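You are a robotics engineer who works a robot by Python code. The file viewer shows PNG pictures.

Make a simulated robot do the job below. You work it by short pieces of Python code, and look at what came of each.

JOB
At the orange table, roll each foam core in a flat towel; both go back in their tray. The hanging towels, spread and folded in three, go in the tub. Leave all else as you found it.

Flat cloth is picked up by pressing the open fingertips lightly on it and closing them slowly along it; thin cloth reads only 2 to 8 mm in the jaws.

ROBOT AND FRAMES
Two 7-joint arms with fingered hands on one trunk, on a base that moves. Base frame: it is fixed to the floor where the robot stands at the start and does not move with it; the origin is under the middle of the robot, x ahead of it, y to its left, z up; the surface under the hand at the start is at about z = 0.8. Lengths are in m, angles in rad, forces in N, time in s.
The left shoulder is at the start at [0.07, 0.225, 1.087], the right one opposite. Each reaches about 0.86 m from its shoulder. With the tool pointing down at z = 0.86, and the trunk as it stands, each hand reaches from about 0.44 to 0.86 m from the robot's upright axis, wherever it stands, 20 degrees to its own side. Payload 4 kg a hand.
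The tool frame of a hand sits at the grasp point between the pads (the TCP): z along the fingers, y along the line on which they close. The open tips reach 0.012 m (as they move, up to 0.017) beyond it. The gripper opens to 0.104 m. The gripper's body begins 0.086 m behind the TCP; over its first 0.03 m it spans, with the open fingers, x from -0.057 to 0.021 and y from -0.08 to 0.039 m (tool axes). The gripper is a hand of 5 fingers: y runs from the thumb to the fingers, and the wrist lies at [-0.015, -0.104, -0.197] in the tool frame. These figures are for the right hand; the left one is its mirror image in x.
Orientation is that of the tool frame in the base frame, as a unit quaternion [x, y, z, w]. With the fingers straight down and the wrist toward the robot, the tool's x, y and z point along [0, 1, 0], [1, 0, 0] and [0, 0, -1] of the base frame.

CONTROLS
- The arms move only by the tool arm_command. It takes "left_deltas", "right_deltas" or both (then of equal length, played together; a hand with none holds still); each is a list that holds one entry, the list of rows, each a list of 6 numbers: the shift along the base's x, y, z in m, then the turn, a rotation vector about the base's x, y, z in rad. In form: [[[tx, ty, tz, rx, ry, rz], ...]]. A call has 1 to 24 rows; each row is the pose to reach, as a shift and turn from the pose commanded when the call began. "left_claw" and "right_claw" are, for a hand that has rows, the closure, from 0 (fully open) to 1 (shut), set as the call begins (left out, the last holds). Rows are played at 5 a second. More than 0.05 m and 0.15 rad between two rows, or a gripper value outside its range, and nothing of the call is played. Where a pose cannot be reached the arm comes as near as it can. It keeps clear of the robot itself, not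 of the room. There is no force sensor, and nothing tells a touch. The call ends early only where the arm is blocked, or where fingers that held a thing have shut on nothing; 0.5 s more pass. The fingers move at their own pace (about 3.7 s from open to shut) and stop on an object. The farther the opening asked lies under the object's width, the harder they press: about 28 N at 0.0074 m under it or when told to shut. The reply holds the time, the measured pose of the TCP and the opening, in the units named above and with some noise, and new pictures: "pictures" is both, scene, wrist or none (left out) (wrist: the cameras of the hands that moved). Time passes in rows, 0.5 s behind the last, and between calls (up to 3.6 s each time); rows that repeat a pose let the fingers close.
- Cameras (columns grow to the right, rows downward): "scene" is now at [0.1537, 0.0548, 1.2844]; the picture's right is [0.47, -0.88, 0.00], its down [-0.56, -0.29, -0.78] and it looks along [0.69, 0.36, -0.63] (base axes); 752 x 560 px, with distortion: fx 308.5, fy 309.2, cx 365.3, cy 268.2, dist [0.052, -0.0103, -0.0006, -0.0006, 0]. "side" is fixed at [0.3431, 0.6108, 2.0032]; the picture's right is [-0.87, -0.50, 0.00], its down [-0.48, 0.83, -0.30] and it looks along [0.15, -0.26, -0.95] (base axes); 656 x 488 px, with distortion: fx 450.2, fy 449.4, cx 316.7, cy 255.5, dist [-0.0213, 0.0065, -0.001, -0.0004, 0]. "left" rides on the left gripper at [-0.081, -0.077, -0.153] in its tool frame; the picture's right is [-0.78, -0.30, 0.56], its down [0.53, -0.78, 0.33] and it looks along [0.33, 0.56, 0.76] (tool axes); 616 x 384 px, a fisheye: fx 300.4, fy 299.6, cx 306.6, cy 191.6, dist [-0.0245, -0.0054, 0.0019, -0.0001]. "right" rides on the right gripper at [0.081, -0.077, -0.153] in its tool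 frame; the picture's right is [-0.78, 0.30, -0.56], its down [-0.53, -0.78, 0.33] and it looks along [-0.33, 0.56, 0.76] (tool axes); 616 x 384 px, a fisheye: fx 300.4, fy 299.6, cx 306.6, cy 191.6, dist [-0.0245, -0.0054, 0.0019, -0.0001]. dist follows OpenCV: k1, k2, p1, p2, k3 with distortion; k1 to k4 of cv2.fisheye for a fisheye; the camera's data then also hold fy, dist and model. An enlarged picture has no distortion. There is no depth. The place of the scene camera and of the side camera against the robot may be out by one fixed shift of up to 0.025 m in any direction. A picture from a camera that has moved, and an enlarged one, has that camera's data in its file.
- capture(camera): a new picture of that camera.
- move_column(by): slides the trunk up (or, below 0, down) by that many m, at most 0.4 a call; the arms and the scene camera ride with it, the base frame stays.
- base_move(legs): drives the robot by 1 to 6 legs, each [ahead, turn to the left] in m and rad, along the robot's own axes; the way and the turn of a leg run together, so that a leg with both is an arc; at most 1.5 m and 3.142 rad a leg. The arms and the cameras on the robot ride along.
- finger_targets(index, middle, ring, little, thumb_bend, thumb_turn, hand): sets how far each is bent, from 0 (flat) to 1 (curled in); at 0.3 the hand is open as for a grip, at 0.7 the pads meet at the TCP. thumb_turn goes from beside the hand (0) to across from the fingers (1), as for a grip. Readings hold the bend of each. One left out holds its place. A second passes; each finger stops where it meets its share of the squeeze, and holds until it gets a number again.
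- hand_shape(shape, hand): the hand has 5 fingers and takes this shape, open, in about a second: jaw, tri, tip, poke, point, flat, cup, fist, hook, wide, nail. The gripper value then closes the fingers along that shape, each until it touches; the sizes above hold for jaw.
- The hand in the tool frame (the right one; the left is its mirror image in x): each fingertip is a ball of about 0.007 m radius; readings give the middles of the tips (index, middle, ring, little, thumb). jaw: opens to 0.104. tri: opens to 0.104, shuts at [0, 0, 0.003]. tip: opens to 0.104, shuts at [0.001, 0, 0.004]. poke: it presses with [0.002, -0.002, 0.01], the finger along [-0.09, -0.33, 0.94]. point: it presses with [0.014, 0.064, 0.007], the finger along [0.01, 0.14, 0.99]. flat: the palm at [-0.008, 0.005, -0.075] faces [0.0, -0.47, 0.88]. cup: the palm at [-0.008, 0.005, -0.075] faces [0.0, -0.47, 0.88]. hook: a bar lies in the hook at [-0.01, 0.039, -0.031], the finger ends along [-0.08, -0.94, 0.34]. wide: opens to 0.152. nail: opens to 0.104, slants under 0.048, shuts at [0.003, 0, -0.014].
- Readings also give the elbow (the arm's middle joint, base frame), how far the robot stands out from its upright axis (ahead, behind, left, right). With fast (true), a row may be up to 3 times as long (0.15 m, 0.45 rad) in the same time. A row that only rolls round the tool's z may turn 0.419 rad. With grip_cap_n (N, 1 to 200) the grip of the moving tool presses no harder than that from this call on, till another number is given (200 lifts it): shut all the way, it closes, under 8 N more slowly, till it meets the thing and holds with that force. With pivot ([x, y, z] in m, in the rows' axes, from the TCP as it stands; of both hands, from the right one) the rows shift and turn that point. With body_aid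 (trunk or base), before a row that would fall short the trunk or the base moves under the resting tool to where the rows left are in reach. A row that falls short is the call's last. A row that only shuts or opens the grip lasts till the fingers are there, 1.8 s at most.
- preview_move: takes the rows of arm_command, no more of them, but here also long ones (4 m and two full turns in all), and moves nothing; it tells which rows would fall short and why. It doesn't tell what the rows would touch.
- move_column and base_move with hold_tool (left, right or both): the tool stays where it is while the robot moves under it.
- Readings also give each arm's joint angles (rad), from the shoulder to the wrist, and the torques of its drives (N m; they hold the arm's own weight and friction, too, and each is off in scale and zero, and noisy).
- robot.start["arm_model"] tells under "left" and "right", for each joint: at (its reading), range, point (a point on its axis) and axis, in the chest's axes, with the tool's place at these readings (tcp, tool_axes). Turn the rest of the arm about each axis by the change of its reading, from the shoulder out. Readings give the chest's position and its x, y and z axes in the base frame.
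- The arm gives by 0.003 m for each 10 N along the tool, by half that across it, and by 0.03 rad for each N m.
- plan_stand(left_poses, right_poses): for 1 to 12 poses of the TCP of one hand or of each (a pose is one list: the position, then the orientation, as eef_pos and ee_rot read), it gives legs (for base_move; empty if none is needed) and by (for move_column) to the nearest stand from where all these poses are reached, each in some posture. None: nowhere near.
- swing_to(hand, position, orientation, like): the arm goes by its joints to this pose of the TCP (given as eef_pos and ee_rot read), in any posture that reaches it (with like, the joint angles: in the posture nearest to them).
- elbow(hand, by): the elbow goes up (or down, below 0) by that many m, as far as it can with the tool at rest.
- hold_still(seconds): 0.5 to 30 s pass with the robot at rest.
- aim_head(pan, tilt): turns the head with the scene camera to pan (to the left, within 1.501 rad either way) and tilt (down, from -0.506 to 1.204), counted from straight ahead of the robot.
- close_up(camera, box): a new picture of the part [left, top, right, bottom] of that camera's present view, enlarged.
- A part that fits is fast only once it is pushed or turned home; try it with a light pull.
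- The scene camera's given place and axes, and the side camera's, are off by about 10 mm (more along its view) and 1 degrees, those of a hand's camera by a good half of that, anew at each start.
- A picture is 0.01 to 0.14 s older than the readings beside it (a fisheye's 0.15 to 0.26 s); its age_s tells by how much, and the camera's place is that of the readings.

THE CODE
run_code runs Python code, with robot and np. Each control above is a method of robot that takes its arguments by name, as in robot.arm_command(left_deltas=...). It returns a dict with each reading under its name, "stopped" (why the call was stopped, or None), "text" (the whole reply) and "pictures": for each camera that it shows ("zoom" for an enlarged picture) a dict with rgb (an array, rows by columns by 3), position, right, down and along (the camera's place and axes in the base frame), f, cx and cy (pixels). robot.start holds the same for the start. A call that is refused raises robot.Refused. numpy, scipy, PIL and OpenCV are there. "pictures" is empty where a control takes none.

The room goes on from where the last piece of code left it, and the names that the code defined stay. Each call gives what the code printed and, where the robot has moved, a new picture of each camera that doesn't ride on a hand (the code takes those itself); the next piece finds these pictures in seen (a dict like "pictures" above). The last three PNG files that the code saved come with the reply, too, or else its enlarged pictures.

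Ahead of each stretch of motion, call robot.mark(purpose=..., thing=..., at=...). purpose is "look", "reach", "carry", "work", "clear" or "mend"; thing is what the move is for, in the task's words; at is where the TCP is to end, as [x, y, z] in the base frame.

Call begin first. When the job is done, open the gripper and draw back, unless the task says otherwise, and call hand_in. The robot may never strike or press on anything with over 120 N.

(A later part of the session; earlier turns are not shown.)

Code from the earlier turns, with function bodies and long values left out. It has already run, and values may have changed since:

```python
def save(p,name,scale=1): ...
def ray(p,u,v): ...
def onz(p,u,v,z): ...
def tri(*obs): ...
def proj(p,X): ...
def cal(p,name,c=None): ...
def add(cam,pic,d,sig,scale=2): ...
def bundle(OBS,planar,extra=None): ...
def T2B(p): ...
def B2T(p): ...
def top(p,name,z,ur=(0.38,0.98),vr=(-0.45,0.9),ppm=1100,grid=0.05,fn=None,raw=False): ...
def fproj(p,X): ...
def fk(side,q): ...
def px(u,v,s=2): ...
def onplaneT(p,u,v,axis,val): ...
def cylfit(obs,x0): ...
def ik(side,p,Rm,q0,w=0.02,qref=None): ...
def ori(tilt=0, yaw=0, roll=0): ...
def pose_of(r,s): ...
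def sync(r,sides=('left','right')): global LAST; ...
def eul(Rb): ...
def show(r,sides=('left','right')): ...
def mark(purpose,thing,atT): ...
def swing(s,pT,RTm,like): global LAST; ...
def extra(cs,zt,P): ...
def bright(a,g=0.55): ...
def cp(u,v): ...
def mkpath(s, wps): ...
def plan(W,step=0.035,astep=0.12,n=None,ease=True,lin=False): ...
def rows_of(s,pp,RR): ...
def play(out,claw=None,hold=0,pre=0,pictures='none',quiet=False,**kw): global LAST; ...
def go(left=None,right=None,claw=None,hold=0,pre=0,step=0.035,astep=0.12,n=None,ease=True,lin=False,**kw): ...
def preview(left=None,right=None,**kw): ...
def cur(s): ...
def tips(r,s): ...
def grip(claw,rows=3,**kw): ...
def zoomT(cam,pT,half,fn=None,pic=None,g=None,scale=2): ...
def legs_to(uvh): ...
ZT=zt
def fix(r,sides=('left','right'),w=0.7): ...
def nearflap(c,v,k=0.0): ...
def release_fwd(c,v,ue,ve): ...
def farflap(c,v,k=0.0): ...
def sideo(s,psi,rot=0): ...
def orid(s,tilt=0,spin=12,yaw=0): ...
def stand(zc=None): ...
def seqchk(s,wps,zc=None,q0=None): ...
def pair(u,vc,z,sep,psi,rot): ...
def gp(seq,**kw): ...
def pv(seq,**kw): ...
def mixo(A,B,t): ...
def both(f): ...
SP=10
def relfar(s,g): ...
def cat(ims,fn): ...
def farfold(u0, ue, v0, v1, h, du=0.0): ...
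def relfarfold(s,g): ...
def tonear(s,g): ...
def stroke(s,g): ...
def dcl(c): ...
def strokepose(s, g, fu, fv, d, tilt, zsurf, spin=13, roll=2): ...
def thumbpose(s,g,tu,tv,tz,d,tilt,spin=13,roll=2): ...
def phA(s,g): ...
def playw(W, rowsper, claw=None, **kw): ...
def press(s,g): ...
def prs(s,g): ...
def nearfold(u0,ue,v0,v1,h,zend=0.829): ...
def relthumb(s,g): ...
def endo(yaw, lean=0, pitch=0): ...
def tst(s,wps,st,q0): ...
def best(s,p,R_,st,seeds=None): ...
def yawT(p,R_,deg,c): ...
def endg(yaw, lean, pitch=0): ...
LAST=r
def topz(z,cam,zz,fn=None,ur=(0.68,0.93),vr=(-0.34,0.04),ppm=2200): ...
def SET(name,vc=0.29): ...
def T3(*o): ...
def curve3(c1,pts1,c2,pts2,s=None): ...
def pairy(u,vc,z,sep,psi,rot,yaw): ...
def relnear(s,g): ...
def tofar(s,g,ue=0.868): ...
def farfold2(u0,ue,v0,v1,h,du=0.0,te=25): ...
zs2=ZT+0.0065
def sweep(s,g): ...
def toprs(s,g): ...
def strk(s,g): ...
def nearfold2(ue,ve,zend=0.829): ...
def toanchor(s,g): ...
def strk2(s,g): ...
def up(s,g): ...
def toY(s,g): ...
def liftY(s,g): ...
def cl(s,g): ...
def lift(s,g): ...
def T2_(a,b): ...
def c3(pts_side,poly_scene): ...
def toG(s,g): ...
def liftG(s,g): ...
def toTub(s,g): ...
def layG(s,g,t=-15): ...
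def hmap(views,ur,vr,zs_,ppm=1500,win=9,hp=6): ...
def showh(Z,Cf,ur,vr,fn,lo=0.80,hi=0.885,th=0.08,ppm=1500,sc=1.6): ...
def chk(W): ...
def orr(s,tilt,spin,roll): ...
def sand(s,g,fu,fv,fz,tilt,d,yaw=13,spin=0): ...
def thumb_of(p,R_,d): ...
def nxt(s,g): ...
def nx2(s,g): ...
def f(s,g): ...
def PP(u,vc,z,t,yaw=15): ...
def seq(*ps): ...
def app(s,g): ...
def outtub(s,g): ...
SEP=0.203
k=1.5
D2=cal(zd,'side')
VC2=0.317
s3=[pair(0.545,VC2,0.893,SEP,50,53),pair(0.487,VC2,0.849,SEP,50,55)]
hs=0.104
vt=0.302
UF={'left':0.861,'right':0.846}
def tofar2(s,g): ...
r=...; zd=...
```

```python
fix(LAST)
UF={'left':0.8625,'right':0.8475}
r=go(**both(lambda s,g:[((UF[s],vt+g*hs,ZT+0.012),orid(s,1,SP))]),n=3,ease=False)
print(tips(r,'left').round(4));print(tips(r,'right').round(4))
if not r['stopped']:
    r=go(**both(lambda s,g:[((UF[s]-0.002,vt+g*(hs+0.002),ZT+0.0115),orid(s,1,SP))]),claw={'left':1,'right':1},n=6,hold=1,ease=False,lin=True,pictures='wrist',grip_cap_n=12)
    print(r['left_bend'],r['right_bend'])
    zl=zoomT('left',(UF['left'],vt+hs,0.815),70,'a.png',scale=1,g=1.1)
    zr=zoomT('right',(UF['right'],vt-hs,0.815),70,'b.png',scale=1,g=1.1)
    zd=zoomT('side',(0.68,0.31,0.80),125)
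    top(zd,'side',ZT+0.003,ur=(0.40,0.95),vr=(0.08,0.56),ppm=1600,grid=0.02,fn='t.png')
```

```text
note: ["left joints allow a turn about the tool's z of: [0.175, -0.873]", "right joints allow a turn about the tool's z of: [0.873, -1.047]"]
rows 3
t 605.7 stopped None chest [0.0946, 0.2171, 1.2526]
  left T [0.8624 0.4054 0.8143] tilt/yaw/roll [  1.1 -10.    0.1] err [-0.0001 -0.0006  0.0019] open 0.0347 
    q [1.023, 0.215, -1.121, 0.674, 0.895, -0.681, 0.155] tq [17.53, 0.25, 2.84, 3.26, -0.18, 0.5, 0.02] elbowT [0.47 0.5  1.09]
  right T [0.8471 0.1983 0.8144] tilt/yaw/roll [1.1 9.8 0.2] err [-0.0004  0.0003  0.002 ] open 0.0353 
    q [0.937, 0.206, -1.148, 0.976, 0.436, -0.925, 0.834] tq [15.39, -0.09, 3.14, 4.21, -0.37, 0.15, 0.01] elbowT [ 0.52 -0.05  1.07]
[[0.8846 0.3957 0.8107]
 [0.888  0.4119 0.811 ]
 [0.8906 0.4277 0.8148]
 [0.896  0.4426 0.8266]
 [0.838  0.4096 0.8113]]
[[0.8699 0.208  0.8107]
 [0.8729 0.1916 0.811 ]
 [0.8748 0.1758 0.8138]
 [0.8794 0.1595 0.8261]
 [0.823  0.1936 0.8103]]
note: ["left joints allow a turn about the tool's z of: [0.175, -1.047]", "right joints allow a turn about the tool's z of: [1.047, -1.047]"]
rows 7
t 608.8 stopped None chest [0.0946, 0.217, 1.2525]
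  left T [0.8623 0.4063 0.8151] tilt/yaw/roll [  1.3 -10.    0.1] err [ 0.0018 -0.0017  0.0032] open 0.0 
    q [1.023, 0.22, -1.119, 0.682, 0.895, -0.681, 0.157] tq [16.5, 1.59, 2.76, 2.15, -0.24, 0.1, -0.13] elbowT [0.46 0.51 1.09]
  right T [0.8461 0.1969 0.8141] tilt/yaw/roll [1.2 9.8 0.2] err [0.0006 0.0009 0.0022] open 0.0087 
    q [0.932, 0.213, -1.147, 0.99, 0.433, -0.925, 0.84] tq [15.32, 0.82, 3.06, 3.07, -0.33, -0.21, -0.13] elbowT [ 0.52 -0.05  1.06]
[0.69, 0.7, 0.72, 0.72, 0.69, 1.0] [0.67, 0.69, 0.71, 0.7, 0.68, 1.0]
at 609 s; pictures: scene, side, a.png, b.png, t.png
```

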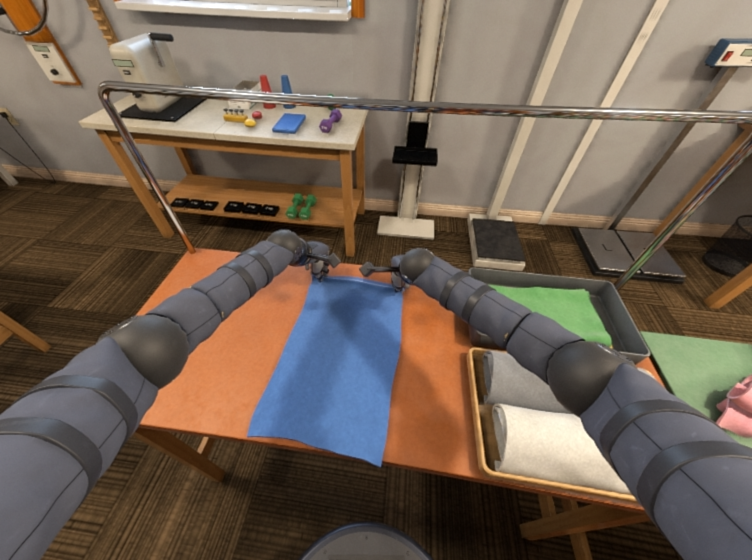

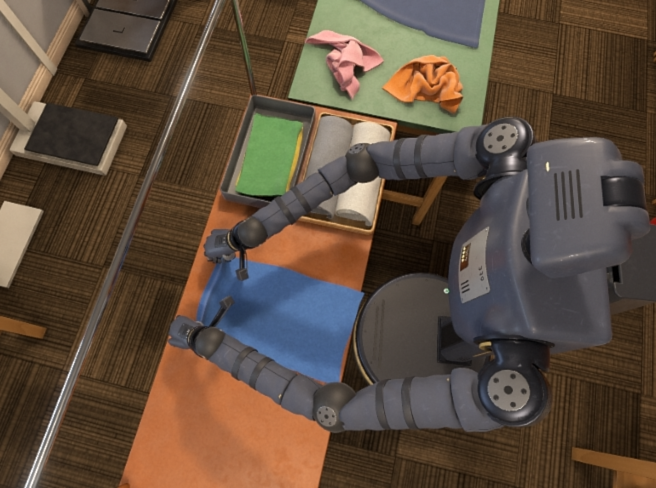

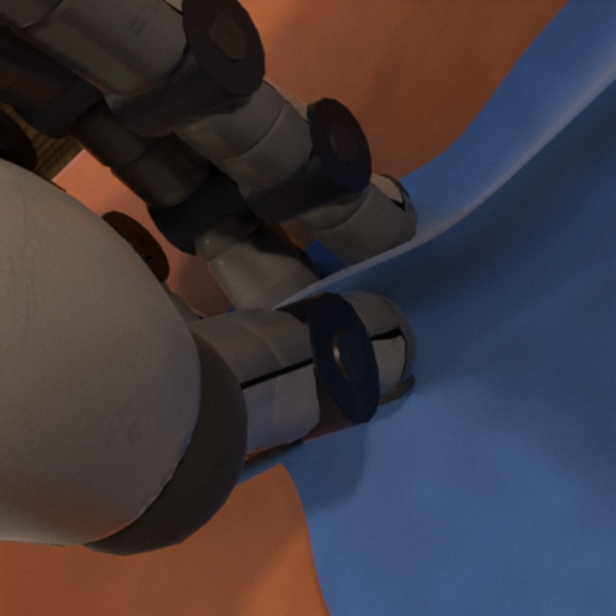

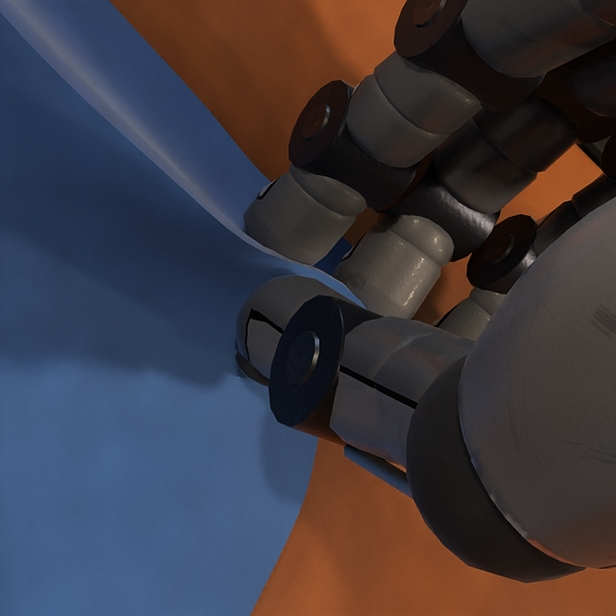

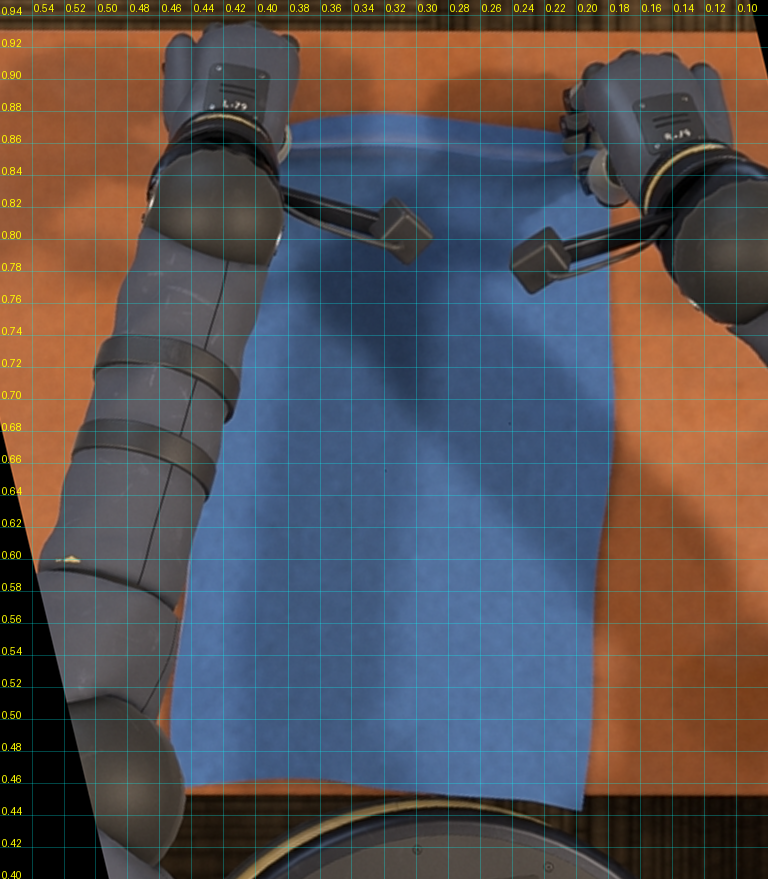

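```python
mark('work','blue towel, fold the far third over',(0.648,vt-hs+0.01,0.831))
r=go(**both(lambda s,g:[((UF[s]-0.005,vt+g*(hs+0.001),0.840),orid(s,3,SP))]),n=3,ease=False)
print(r['left_bend'],r['right_bend'])
zl=zoomT('left',(UF['left'],vt+hs,0.835),80,'a.png',scale=1,g=1.1)
zr=zoomT('right',(UF['right'],vt-hs,0.835),80,'b.png',scale=1,g=1.1)
zd=zoomT('side',(0.68,0.31,0.80),125)
top(zd,'side',ZT+0.003,ur=(0.40,0.95),vr=(0.08,0.56),ppm=1600,grid=0.02,fn='t.png')
```

```text
note: ["left joints allow a turn about the tool's z of: [0.524, -1.222]", "right joints allow a turn about the tool's z of: [1.047, -1.222]"]
rows 3
t 609.9 stopped None chest [0.0951, 0.2176, 1.2511]
  left T [0.8571 0.4078 0.84  ] tilt/yaw/roll [ 3.1 -9.9  0.8] err [-0.0004  0.0008  0.    ] open 0.0 
    q [1.028, 0.314, -1.164, 0.878, 0.827, -0.728, 0.302] tq [18.97, 0.24, 5.1, 3.0, -0.14, 0.77, -0.07] elbowT [0.46 0.53 1.09]
  right T [0.8419 0.1969 0.8407] tilt/yaw/roll [ 2.8  9.8 -0.3] err [-0.0006 -0.0001  0.0007] open 0.0077 
    q [0.953, 0.264, -1.166, 1.119, 0.421, -0.998, 0.89] tq [17.31, -0.29, 4.97, 3.86, -0.47, 0.28, -0.07] elbowT [ 0.52 -0.06  1.07]
[0.69, 0.7, 0.72, 0.72, 0.69, 1.0] [0.67, 0.7, 0.71, 0.7, 0.68, 1.0]
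at 610 s; pictures: scene, side, a.png, b.png, t.png
```

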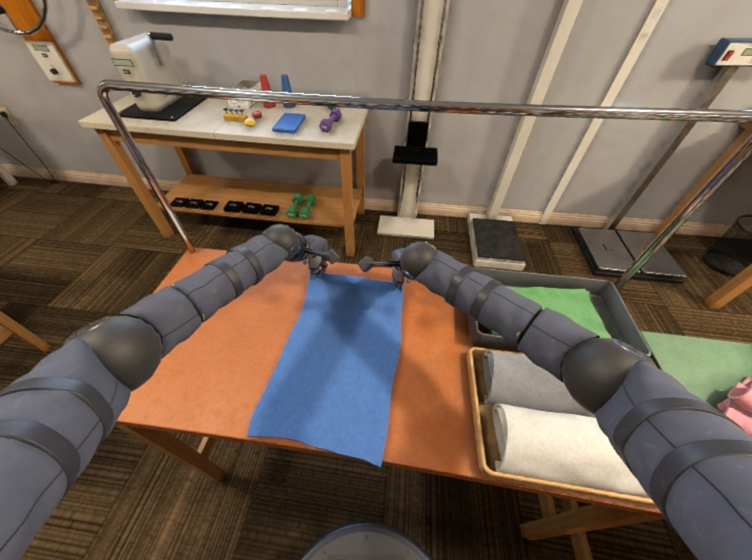

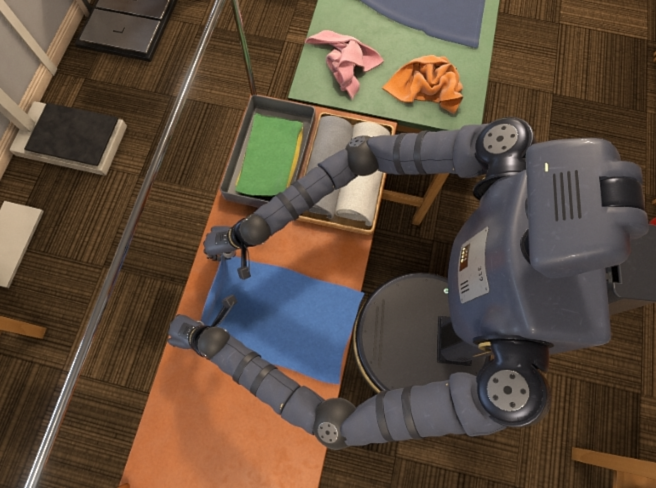

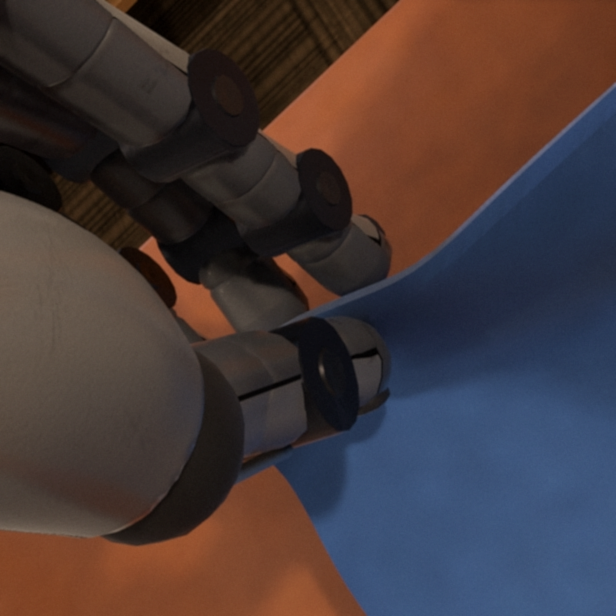

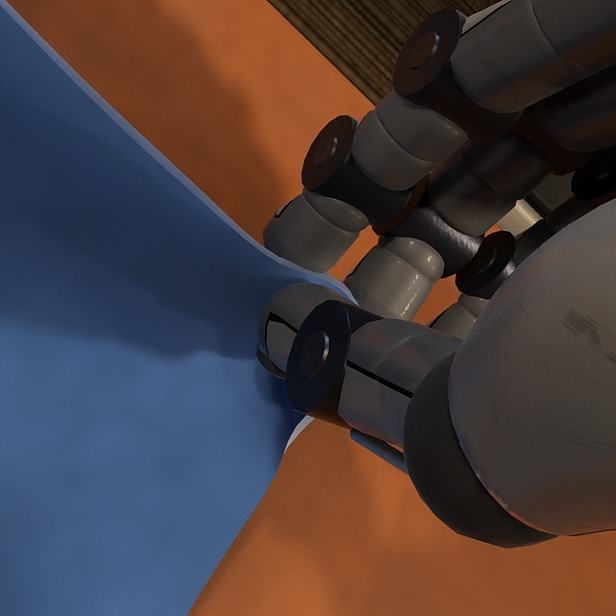

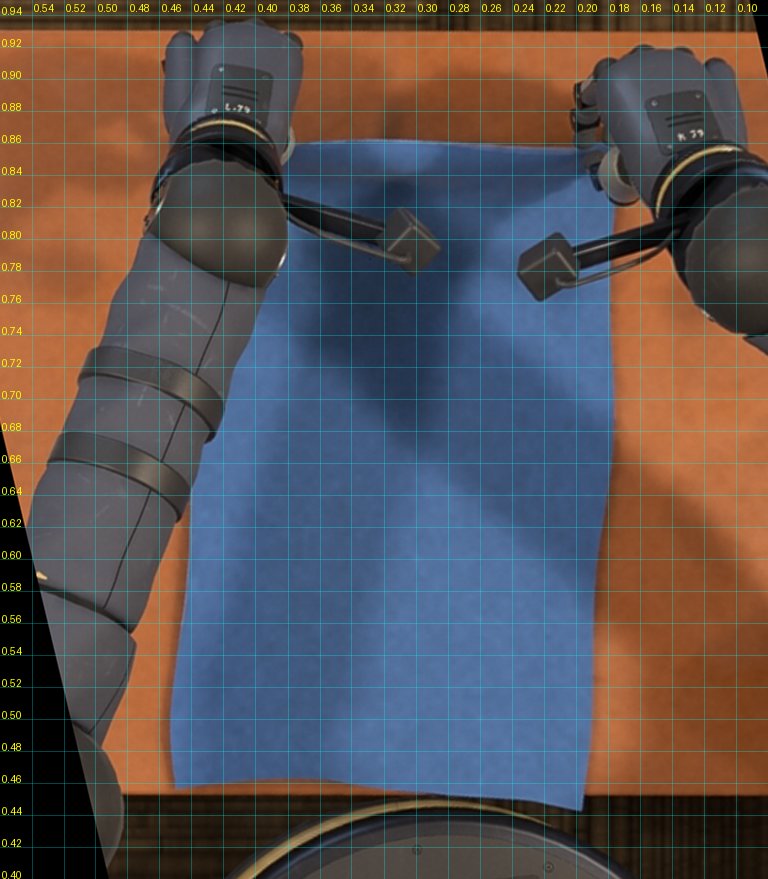

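```python
W=farfold2(0.853,0.658,vt,0.312,hs+0.001,0.0035)
if chk(W):
    r=go(**W,step=0.024,astep=0.09,pictures='wrist')
    zd=zoomT('side',(0.67,0.31,0.80),125)
    top(zd,'side',ZT+0.006,ur=(0.42,0.88),vr=(0.10,0.52),ppm=1800,grid=0.02,fn='t.png')
    save(bright(r['pictures']['left']['rgb'],1.0),'a.png',1.5);save(bright(r['pictures']['right']['rgb'],1.0),'b.png',1.5)
    print(tips(r,'left').round(4));print(tips(r,'right').round(4))
```

```text
10 ['every row is in reach']
note: ["left joints allow a turn about the tool's z of: [5.411, -2.094]", "right joints allow a turn about the tool's z of: [1.396, -1.745]"]
rows 13
t 613.4 stopped None chest [0.095, 0.2173, 1.2509]
  left T [0.6619 0.4175 0.8316] tilt/yaw/roll [24.3 -9.   4.3] err [0.0004 0.0005 0.0006] open 0.0 
    q [0.379, 0.806, -1.002, 1.878, -0.225, -0.703, 1.11] tq [9.81, 5.95, 5.24, 4.29, -0.48, 0.28, -0.08] elbowT [0.26 0.65 1.03]
  right T [0.6541 0.2071 0.8321] tilt/yaw/roll [24.5  9.  -4.1] err [-0.0004  0.0001  0.0011] open 0.0071 
    q [0.586, 0.443, -1.396, 1.847, -0.417, -1.361, 1.421] tq [10.0, 0.66, 3.73, 4.75, -0.86, -0.2, -0.06] elbowT [ 0.44 -0.13  1.  ]
[[0.6676 0.4086 0.8285]
 [0.6698 0.4281 0.83  ]
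 [0.6662 0.4463 0.8333]
 [0.6659 0.4597 0.847 ]
 [0.6533 0.4196 0.8234]]
[[0.6647 0.215  0.8324]
 [0.6641 0.1975 0.8338]
 [0.6631 0.1813 0.8354]
 [0.6623 0.1662 0.8493]
 [0.6487 0.2076 0.8294]]
at 613 s; pictures: scene, side, t.png, a.png, b.png
```

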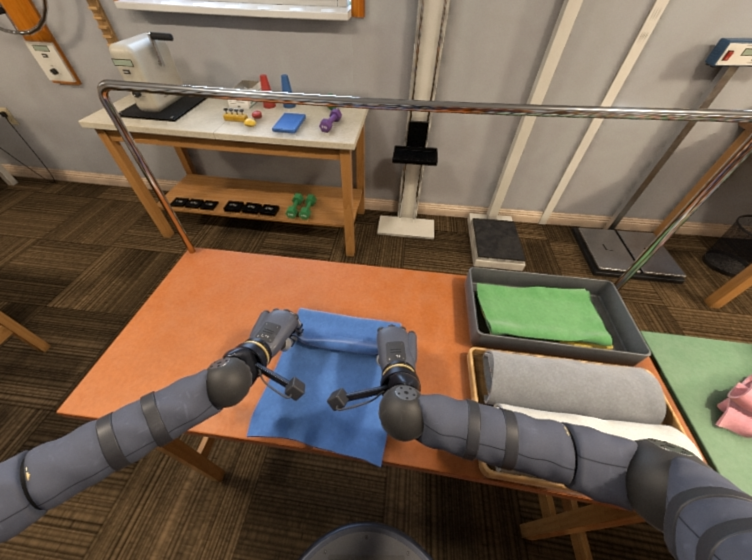

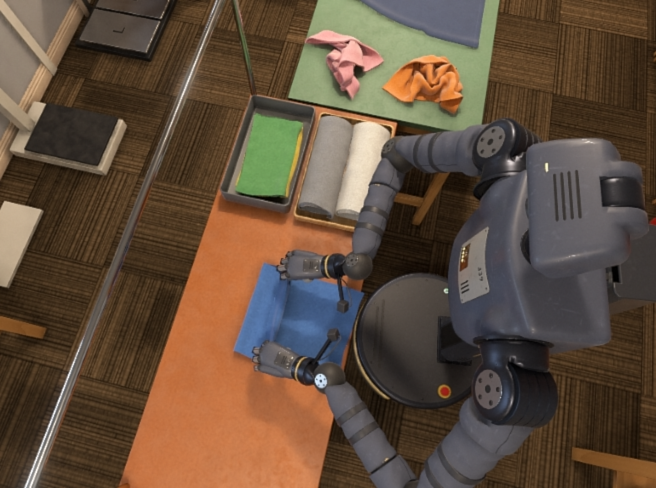

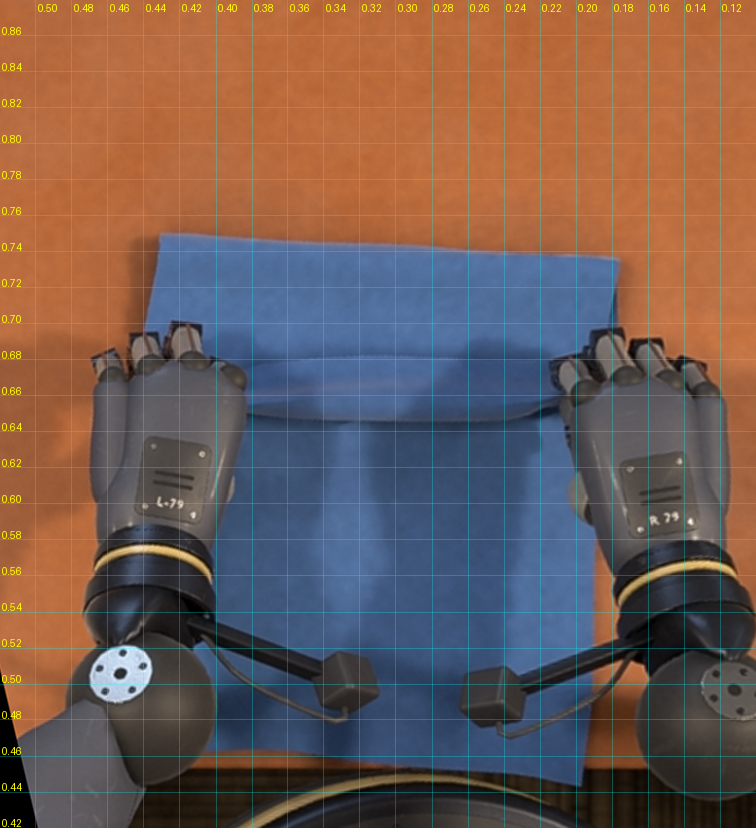

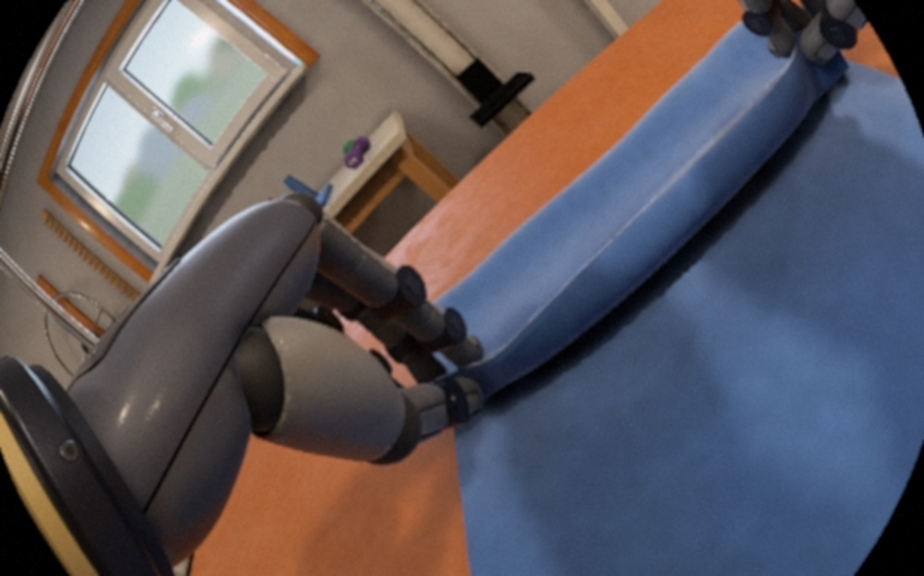

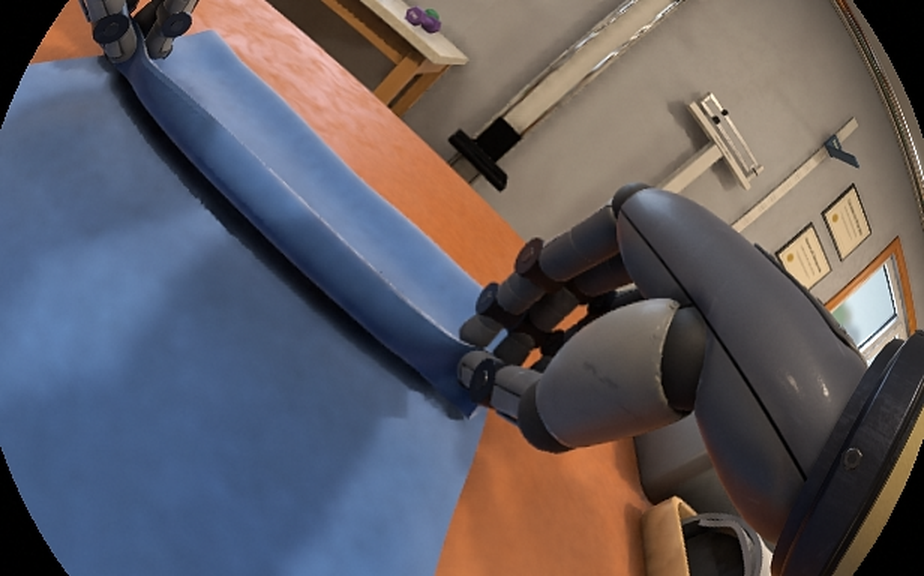

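```python
dA=0.031
F0={'left':(0.727,0.405),'right':(0.716,0.224)}
def toanch(s,g):
    p,R_=cur(s);fu,fv=F0[s]
    a0=(p+[-0.002,0,0.001],R_);a=(p+[-0.001,0,0.028],orid(s,12,SP))
    b=strokepose(s,g,fu-0.010,fv,dA,-2,0.848,spin=12)[:2]
    c=strokepose(s,g,fu,fv,dA,-3.8,0.826,spin=12)[:2]
    d=strokepose(s,g,fu,fv,dA,-3.8,zs2-0.0025,spin=12)[:2]
    return [a0,a,b,c,d]
W=both(toanch)
if chk(W):
    mark('work','blue towel, smooth the far flap',W['right'][-1][0])
    r=playw(W,[3,3,3,1,2],claw={'left':0.84,'right':0.84},pictures='wrist')
    print(tips(r,'left').round(4));print(tips(r,'right').round(4))
    zd=zoomT('side',(0.67,0.31,0.80),125)
    top(zd,'side',ZT+0.006,ur=(0.42,0.88),vr=(0.10,0.52),ppm=1800,grid=0.02,fn='t.png')
    save(bright(r['pictures']['left']['rgb'],1.0),'a.png',1.5);save(bright(r['pictures']['right']['rgb'],1.0),'b.png',1.5)
```

```text
8 ['every row is in reach']
note: ["left joints allow a turn about the tool's z of: [1.745, -2.443]", "right joints allow a turn about the tool's z of: [1.745, -2.269]"]
rows 12
t 616.9 stopped None chest [0.0943, 0.2169, 1.252]
  left T [0.7125 0.406  0.8189] tilt/yaw/roll [ -3.  -11.8  -2.8] err [0.0009 0.0001 0.0021] open 0.017 
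    q [0.813, 0.641, -1.162, 1.51, 0.73, -0.904, 0.562] tq [13.07, 2.32, 5.36, 2.88, -0.22, 0.51, -0.04] elbowT [0.37 0.62 1.07]
  right T [0.701  0.2234 0.8198] tilt/yaw/roll [-3.  11.9  2.6] err [0.0004 0.0004 0.003 ] open 0.0164 
    q [0.764, 0.361, -1.194, 1.571, 0.342, -1.236, 1.072] tq [11.24, -0.01, 3.33, 3.8, -0.26, 0.05, 0.01] elbowT [ 0.48 -0.1   1.03]
[[0.7259 0.3962 0.814 ]
 [0.7294 0.4136 0.8145]
 [0.7322 0.4304 0.8162]
 [0.7391 0.4444 0.8283]
 [0.6956 0.4095 0.8169]]
[[0.7143 0.2329 0.8159]
 [0.7171 0.2161 0.8147]
 [0.7224 0.2008 0.8175]
 [0.7288 0.1847 0.8279]
 [0.6853 0.2202 0.8172]]
at 617 s; pictures: scene, side, t.png, a.png, b.png
```

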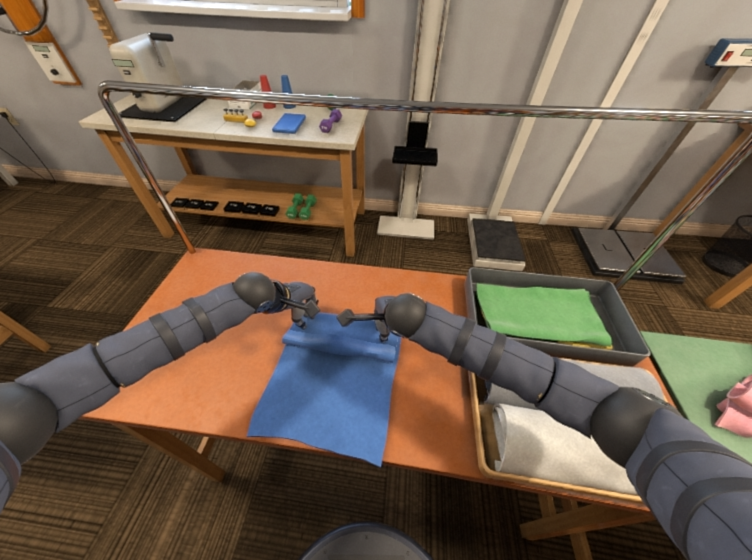

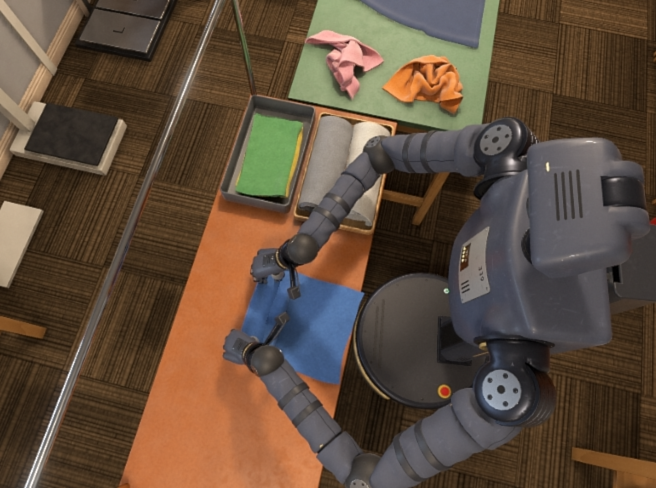

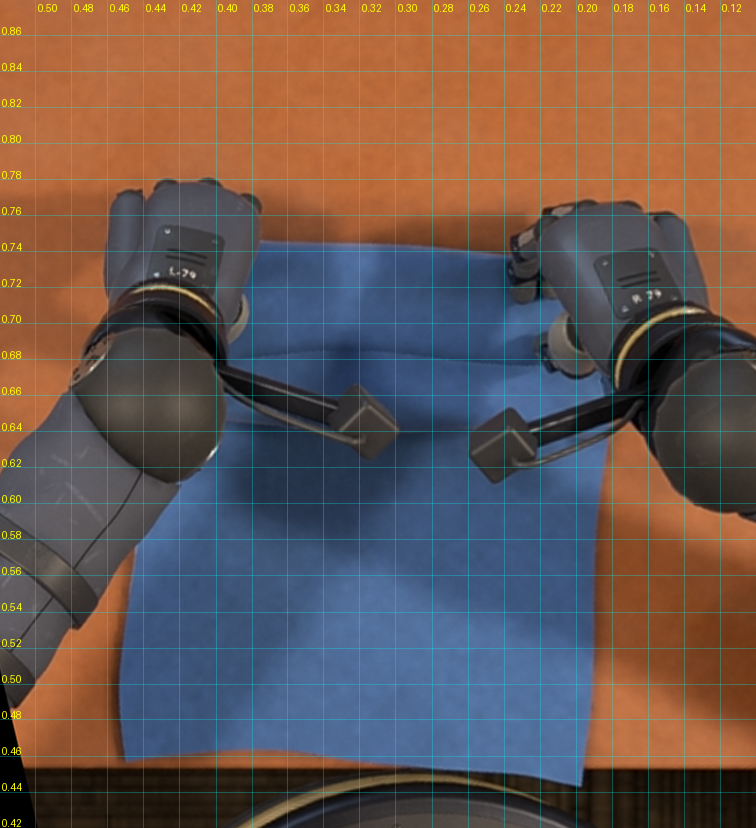

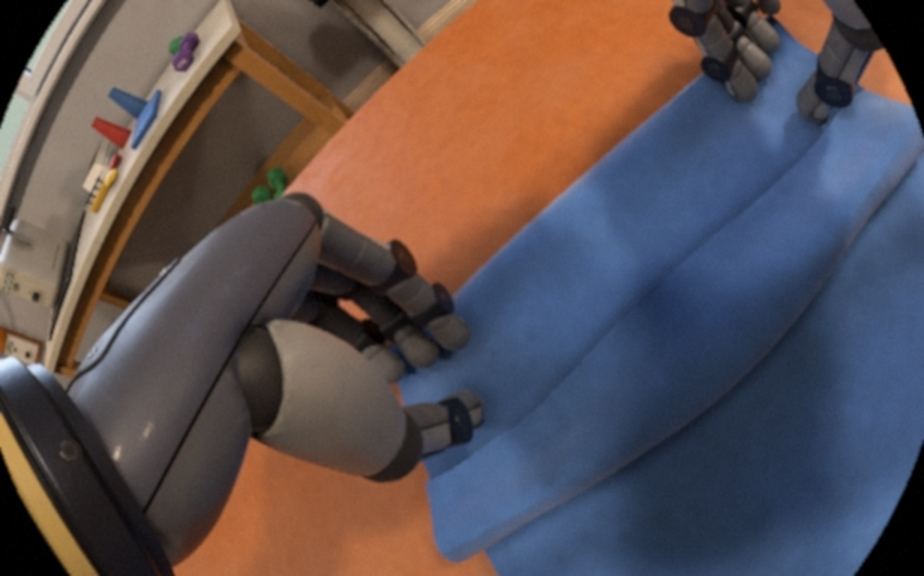

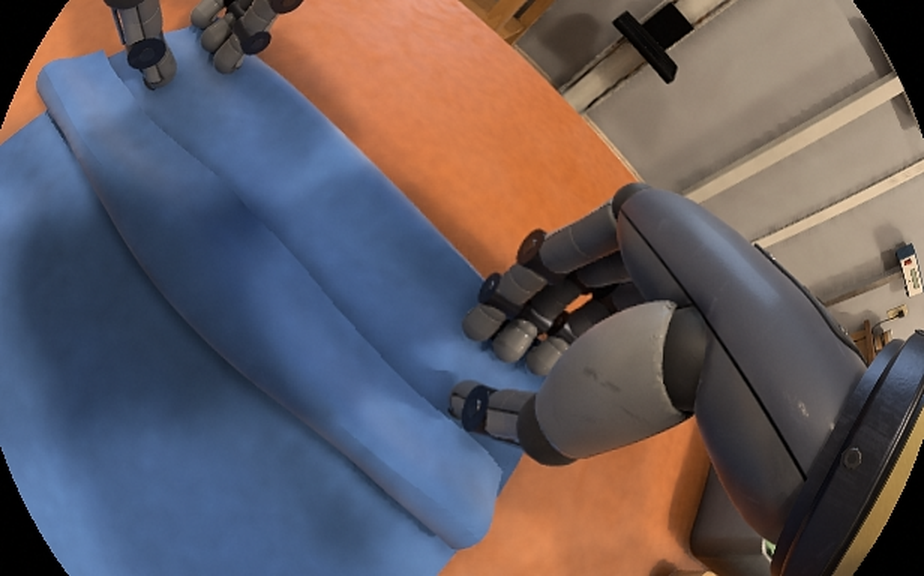

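```python
def strk(s,g):
    fu,fv=F0[s]
    return [strokepose(s,g,fu+(d-dA)/2,fv,d,t,zs2-0.0025,spin=12)[:2] for d,t in [(0.049,-3.8),(0.0685,-3.8),(0.093,-4.2),(0.119,-4.8)]]
W=both(strk)
r=playw(W,[2,3,4,5],claw={'left':0.0,'right':0.0},pictures='wrist')
print(tips(r,'left').round(4));print(tips(r,'right').round(4))
zd=zoomT('side',(0.67,0.31,0.80),125)
top(zd,'side',ZT+0.006,ur=(0.42,0.88),vr=(0.10,0.52),ppm=1800,grid=0.02,fn='t.png')
save(bright(r['pictures']['left']['rgb'],1.0),'a.png',1.5);save(bright(r['pictures']['right']['rgb'],1.0),'b.png',1.5)
```

```text
note: ["left joints allow a turn about the tool's z of: [1.571, -2.443]", "right joints allow a turn about the tool's z of: [1.92, -2.269]"]
rows 14
t 620.2 stopped None chest [0.0948, 0.2171, 1.2515]
  left T [0.7134 0.4145 0.8214] tilt/yaw/roll [ -3.7 -12.2  -3. ] err [ 0.0005 -0.0007  0.001 ] open 0.102 
    q [0.84, 0.66, -1.185, 1.503, 0.778, -0.895, 0.541] tq [14.27, 3.97, 5.38, 2.15, -0.21, 0.01, -0.04] elbowT [0.37 0.63 1.08]
  right T [0.7012 0.2136 0.8215] tilt/yaw/roll [-3.9 12.1  2.7] err [-0.0006 -0.0002  0.0011] open 0.0958 
    q [0.764, 0.387, -1.183, 1.59, 0.374, -1.237, 1.051] tq [13.23, 0.65, 4.73, 3.74, -0.39, -0.15, -0.1] elbowT [ 0.48 -0.11  1.03]
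[[0.7674 0.3964 0.8154]
 [0.7715 0.4131 0.8131]
 [0.778  0.4288 0.8156]
 [0.7794 0.4452 0.8342]
 [0.6551 0.428  0.8233]]
[[0.7572 0.2319 0.8147]
 [0.7599 0.2156 0.8138]
 [0.7651 0.1992 0.8161]
 [0.7648 0.1828 0.8329]
 [0.6425 0.2013 0.8243]]
at 622 s; pictures: scene, side, t.png, a.png, b.png
```

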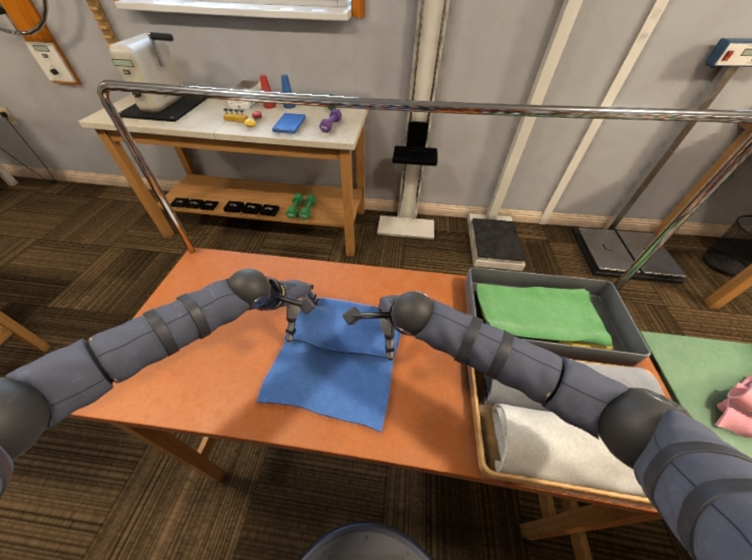

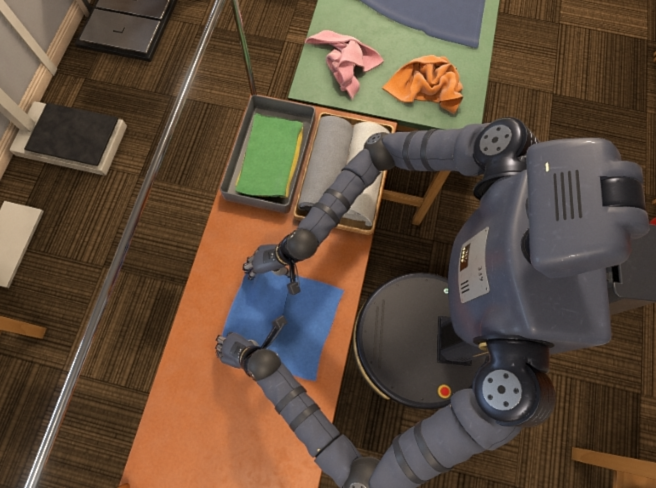

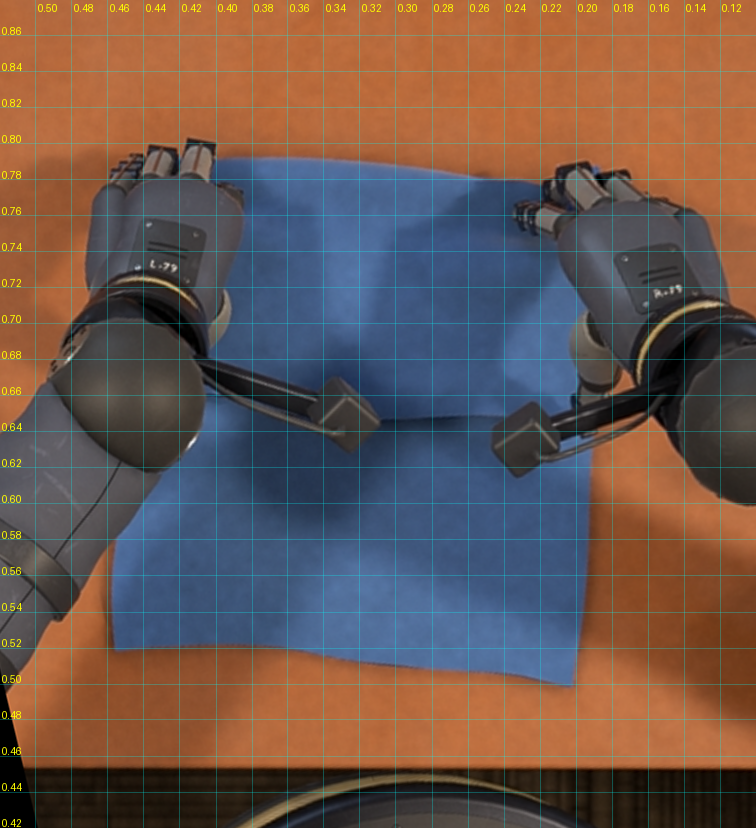

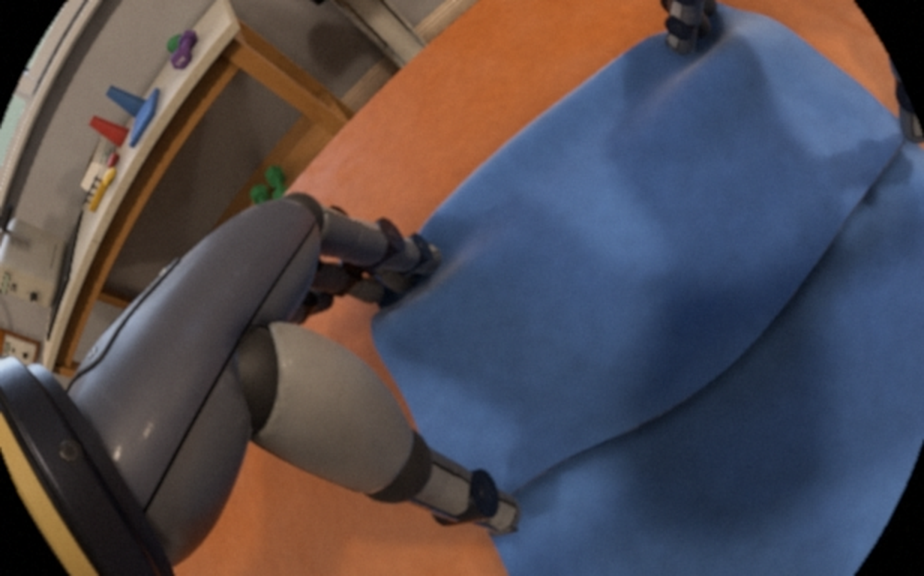

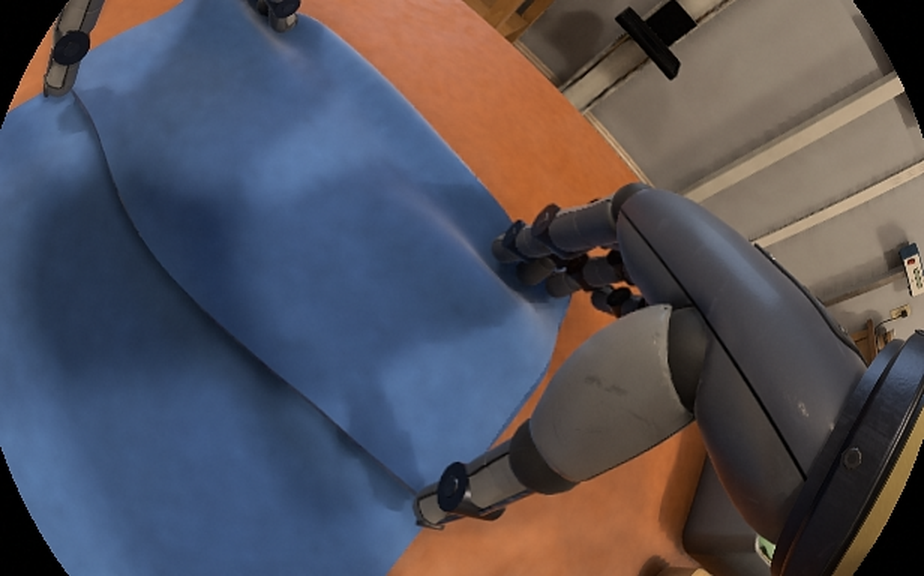

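```python
vn=0.329;hs=0.1025;UN={'left':0.554,'right':0.537}
def up(s,g):
    p,R_=cur(s);return [(p+[-0.001,0,0.018],R_),(p+[-0.035,0.003,0.042],orid(s,-2,12)),((UN[s]+0.03,vn+g*hs,0.856),orid(s,0,SP)),((UN[s]+0.004,vn+g*hs,0.836),orid(s,1,SP))]
W=both(up)
if chk(both(lambda s,g:W[s]+[((UN[s],vn+g*hs,0.812),orid(s,1,SP))])):
    mark('reach','blue towel, near edge',(UN['right'],vn-hs,0.8125))
    r=playw(W,[2,2,5,3],claw={'left':0.64,'right':0.64},pictures='wrist')
    print(tips(r,'left').round(4));print(tips(r,'right').round(4))
    zd=zoomT('side',(0.67,0.31,0.80),125)
    top(zd,'side',ZT+0.008,ur=(0.46,0.86),vr=(0.12,0.52),ppm=2000,grid=0.02,fn='t.png')
    i1=top(r['pictures']['left'],'left',ZT+0.0035,ur=(0.48,0.62),vr=(0.32,0.49),ppm=4000,grid=0.01)
    i2=top(r['pictures']['right'],'right',ZT+0.0035,ur=(0.48,0.62),vr=(0.16,0.33),ppm=4000,grid=0.01)
    cat([i1,i2],'w.png')
    zs=zoomT('scene',(0.70,0.32,0.81),95,'a.png',scale=1.3,g=0.9)
```

```text
9 ['every row is in reach']
note: ["left joints allow a turn about the tool's z of: [4.014, -1.222]", "right joints allow a turn about the tool's z of: [0.524, -4.538]"]
rows 12
t 627.3 stopped None chest [0.0954, 0.2175, 1.252]
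  left T [0.5588 0.4316 0.8356] tilt/yaw/roll [ 0.8 -9.8  0.4] err [ 0.0008  0.0001 -0.0004] open 0.0366 
    q [0.548, 1.019, -1.175, 2.126, 0.34, -0.969, 0.965] tq [8.54, 6.54, 5.46, 4.05, -0.4, 0.42, -0.01] elbowT [0.26 0.7  1.1 ]
  right T [0.5408 0.2267 0.8361] tilt/yaw/roll [ 1.  10.1  0.1] err [-0.0002  0.0002  0.0001] open 0.0381 
    q [0.583, 0.391, -1.381, 2.054, -0.002, -1.628, 1.36] tq [9.59, -0.28, 3.32, 4.95, -0.68, 0.03, -0.05] elbowT [ 0.44 -0.12  0.99]
[[0.5829 0.421  0.831 ]
 [0.5864 0.4386 0.8324]
 [0.5901 0.4545 0.8365]
 [0.5948 0.4693 0.8487]
 [0.5325 0.4368 0.8319]]
[[0.5653 0.2374 0.8322]
 [0.5691 0.2209 0.8325]
 [0.5719 0.205  0.8365]
 [0.5767 0.1892 0.8491]
 [0.514  0.2219 0.8325]]
at 627 s; pictures: scene, side, t.png, w.png, a.png
```

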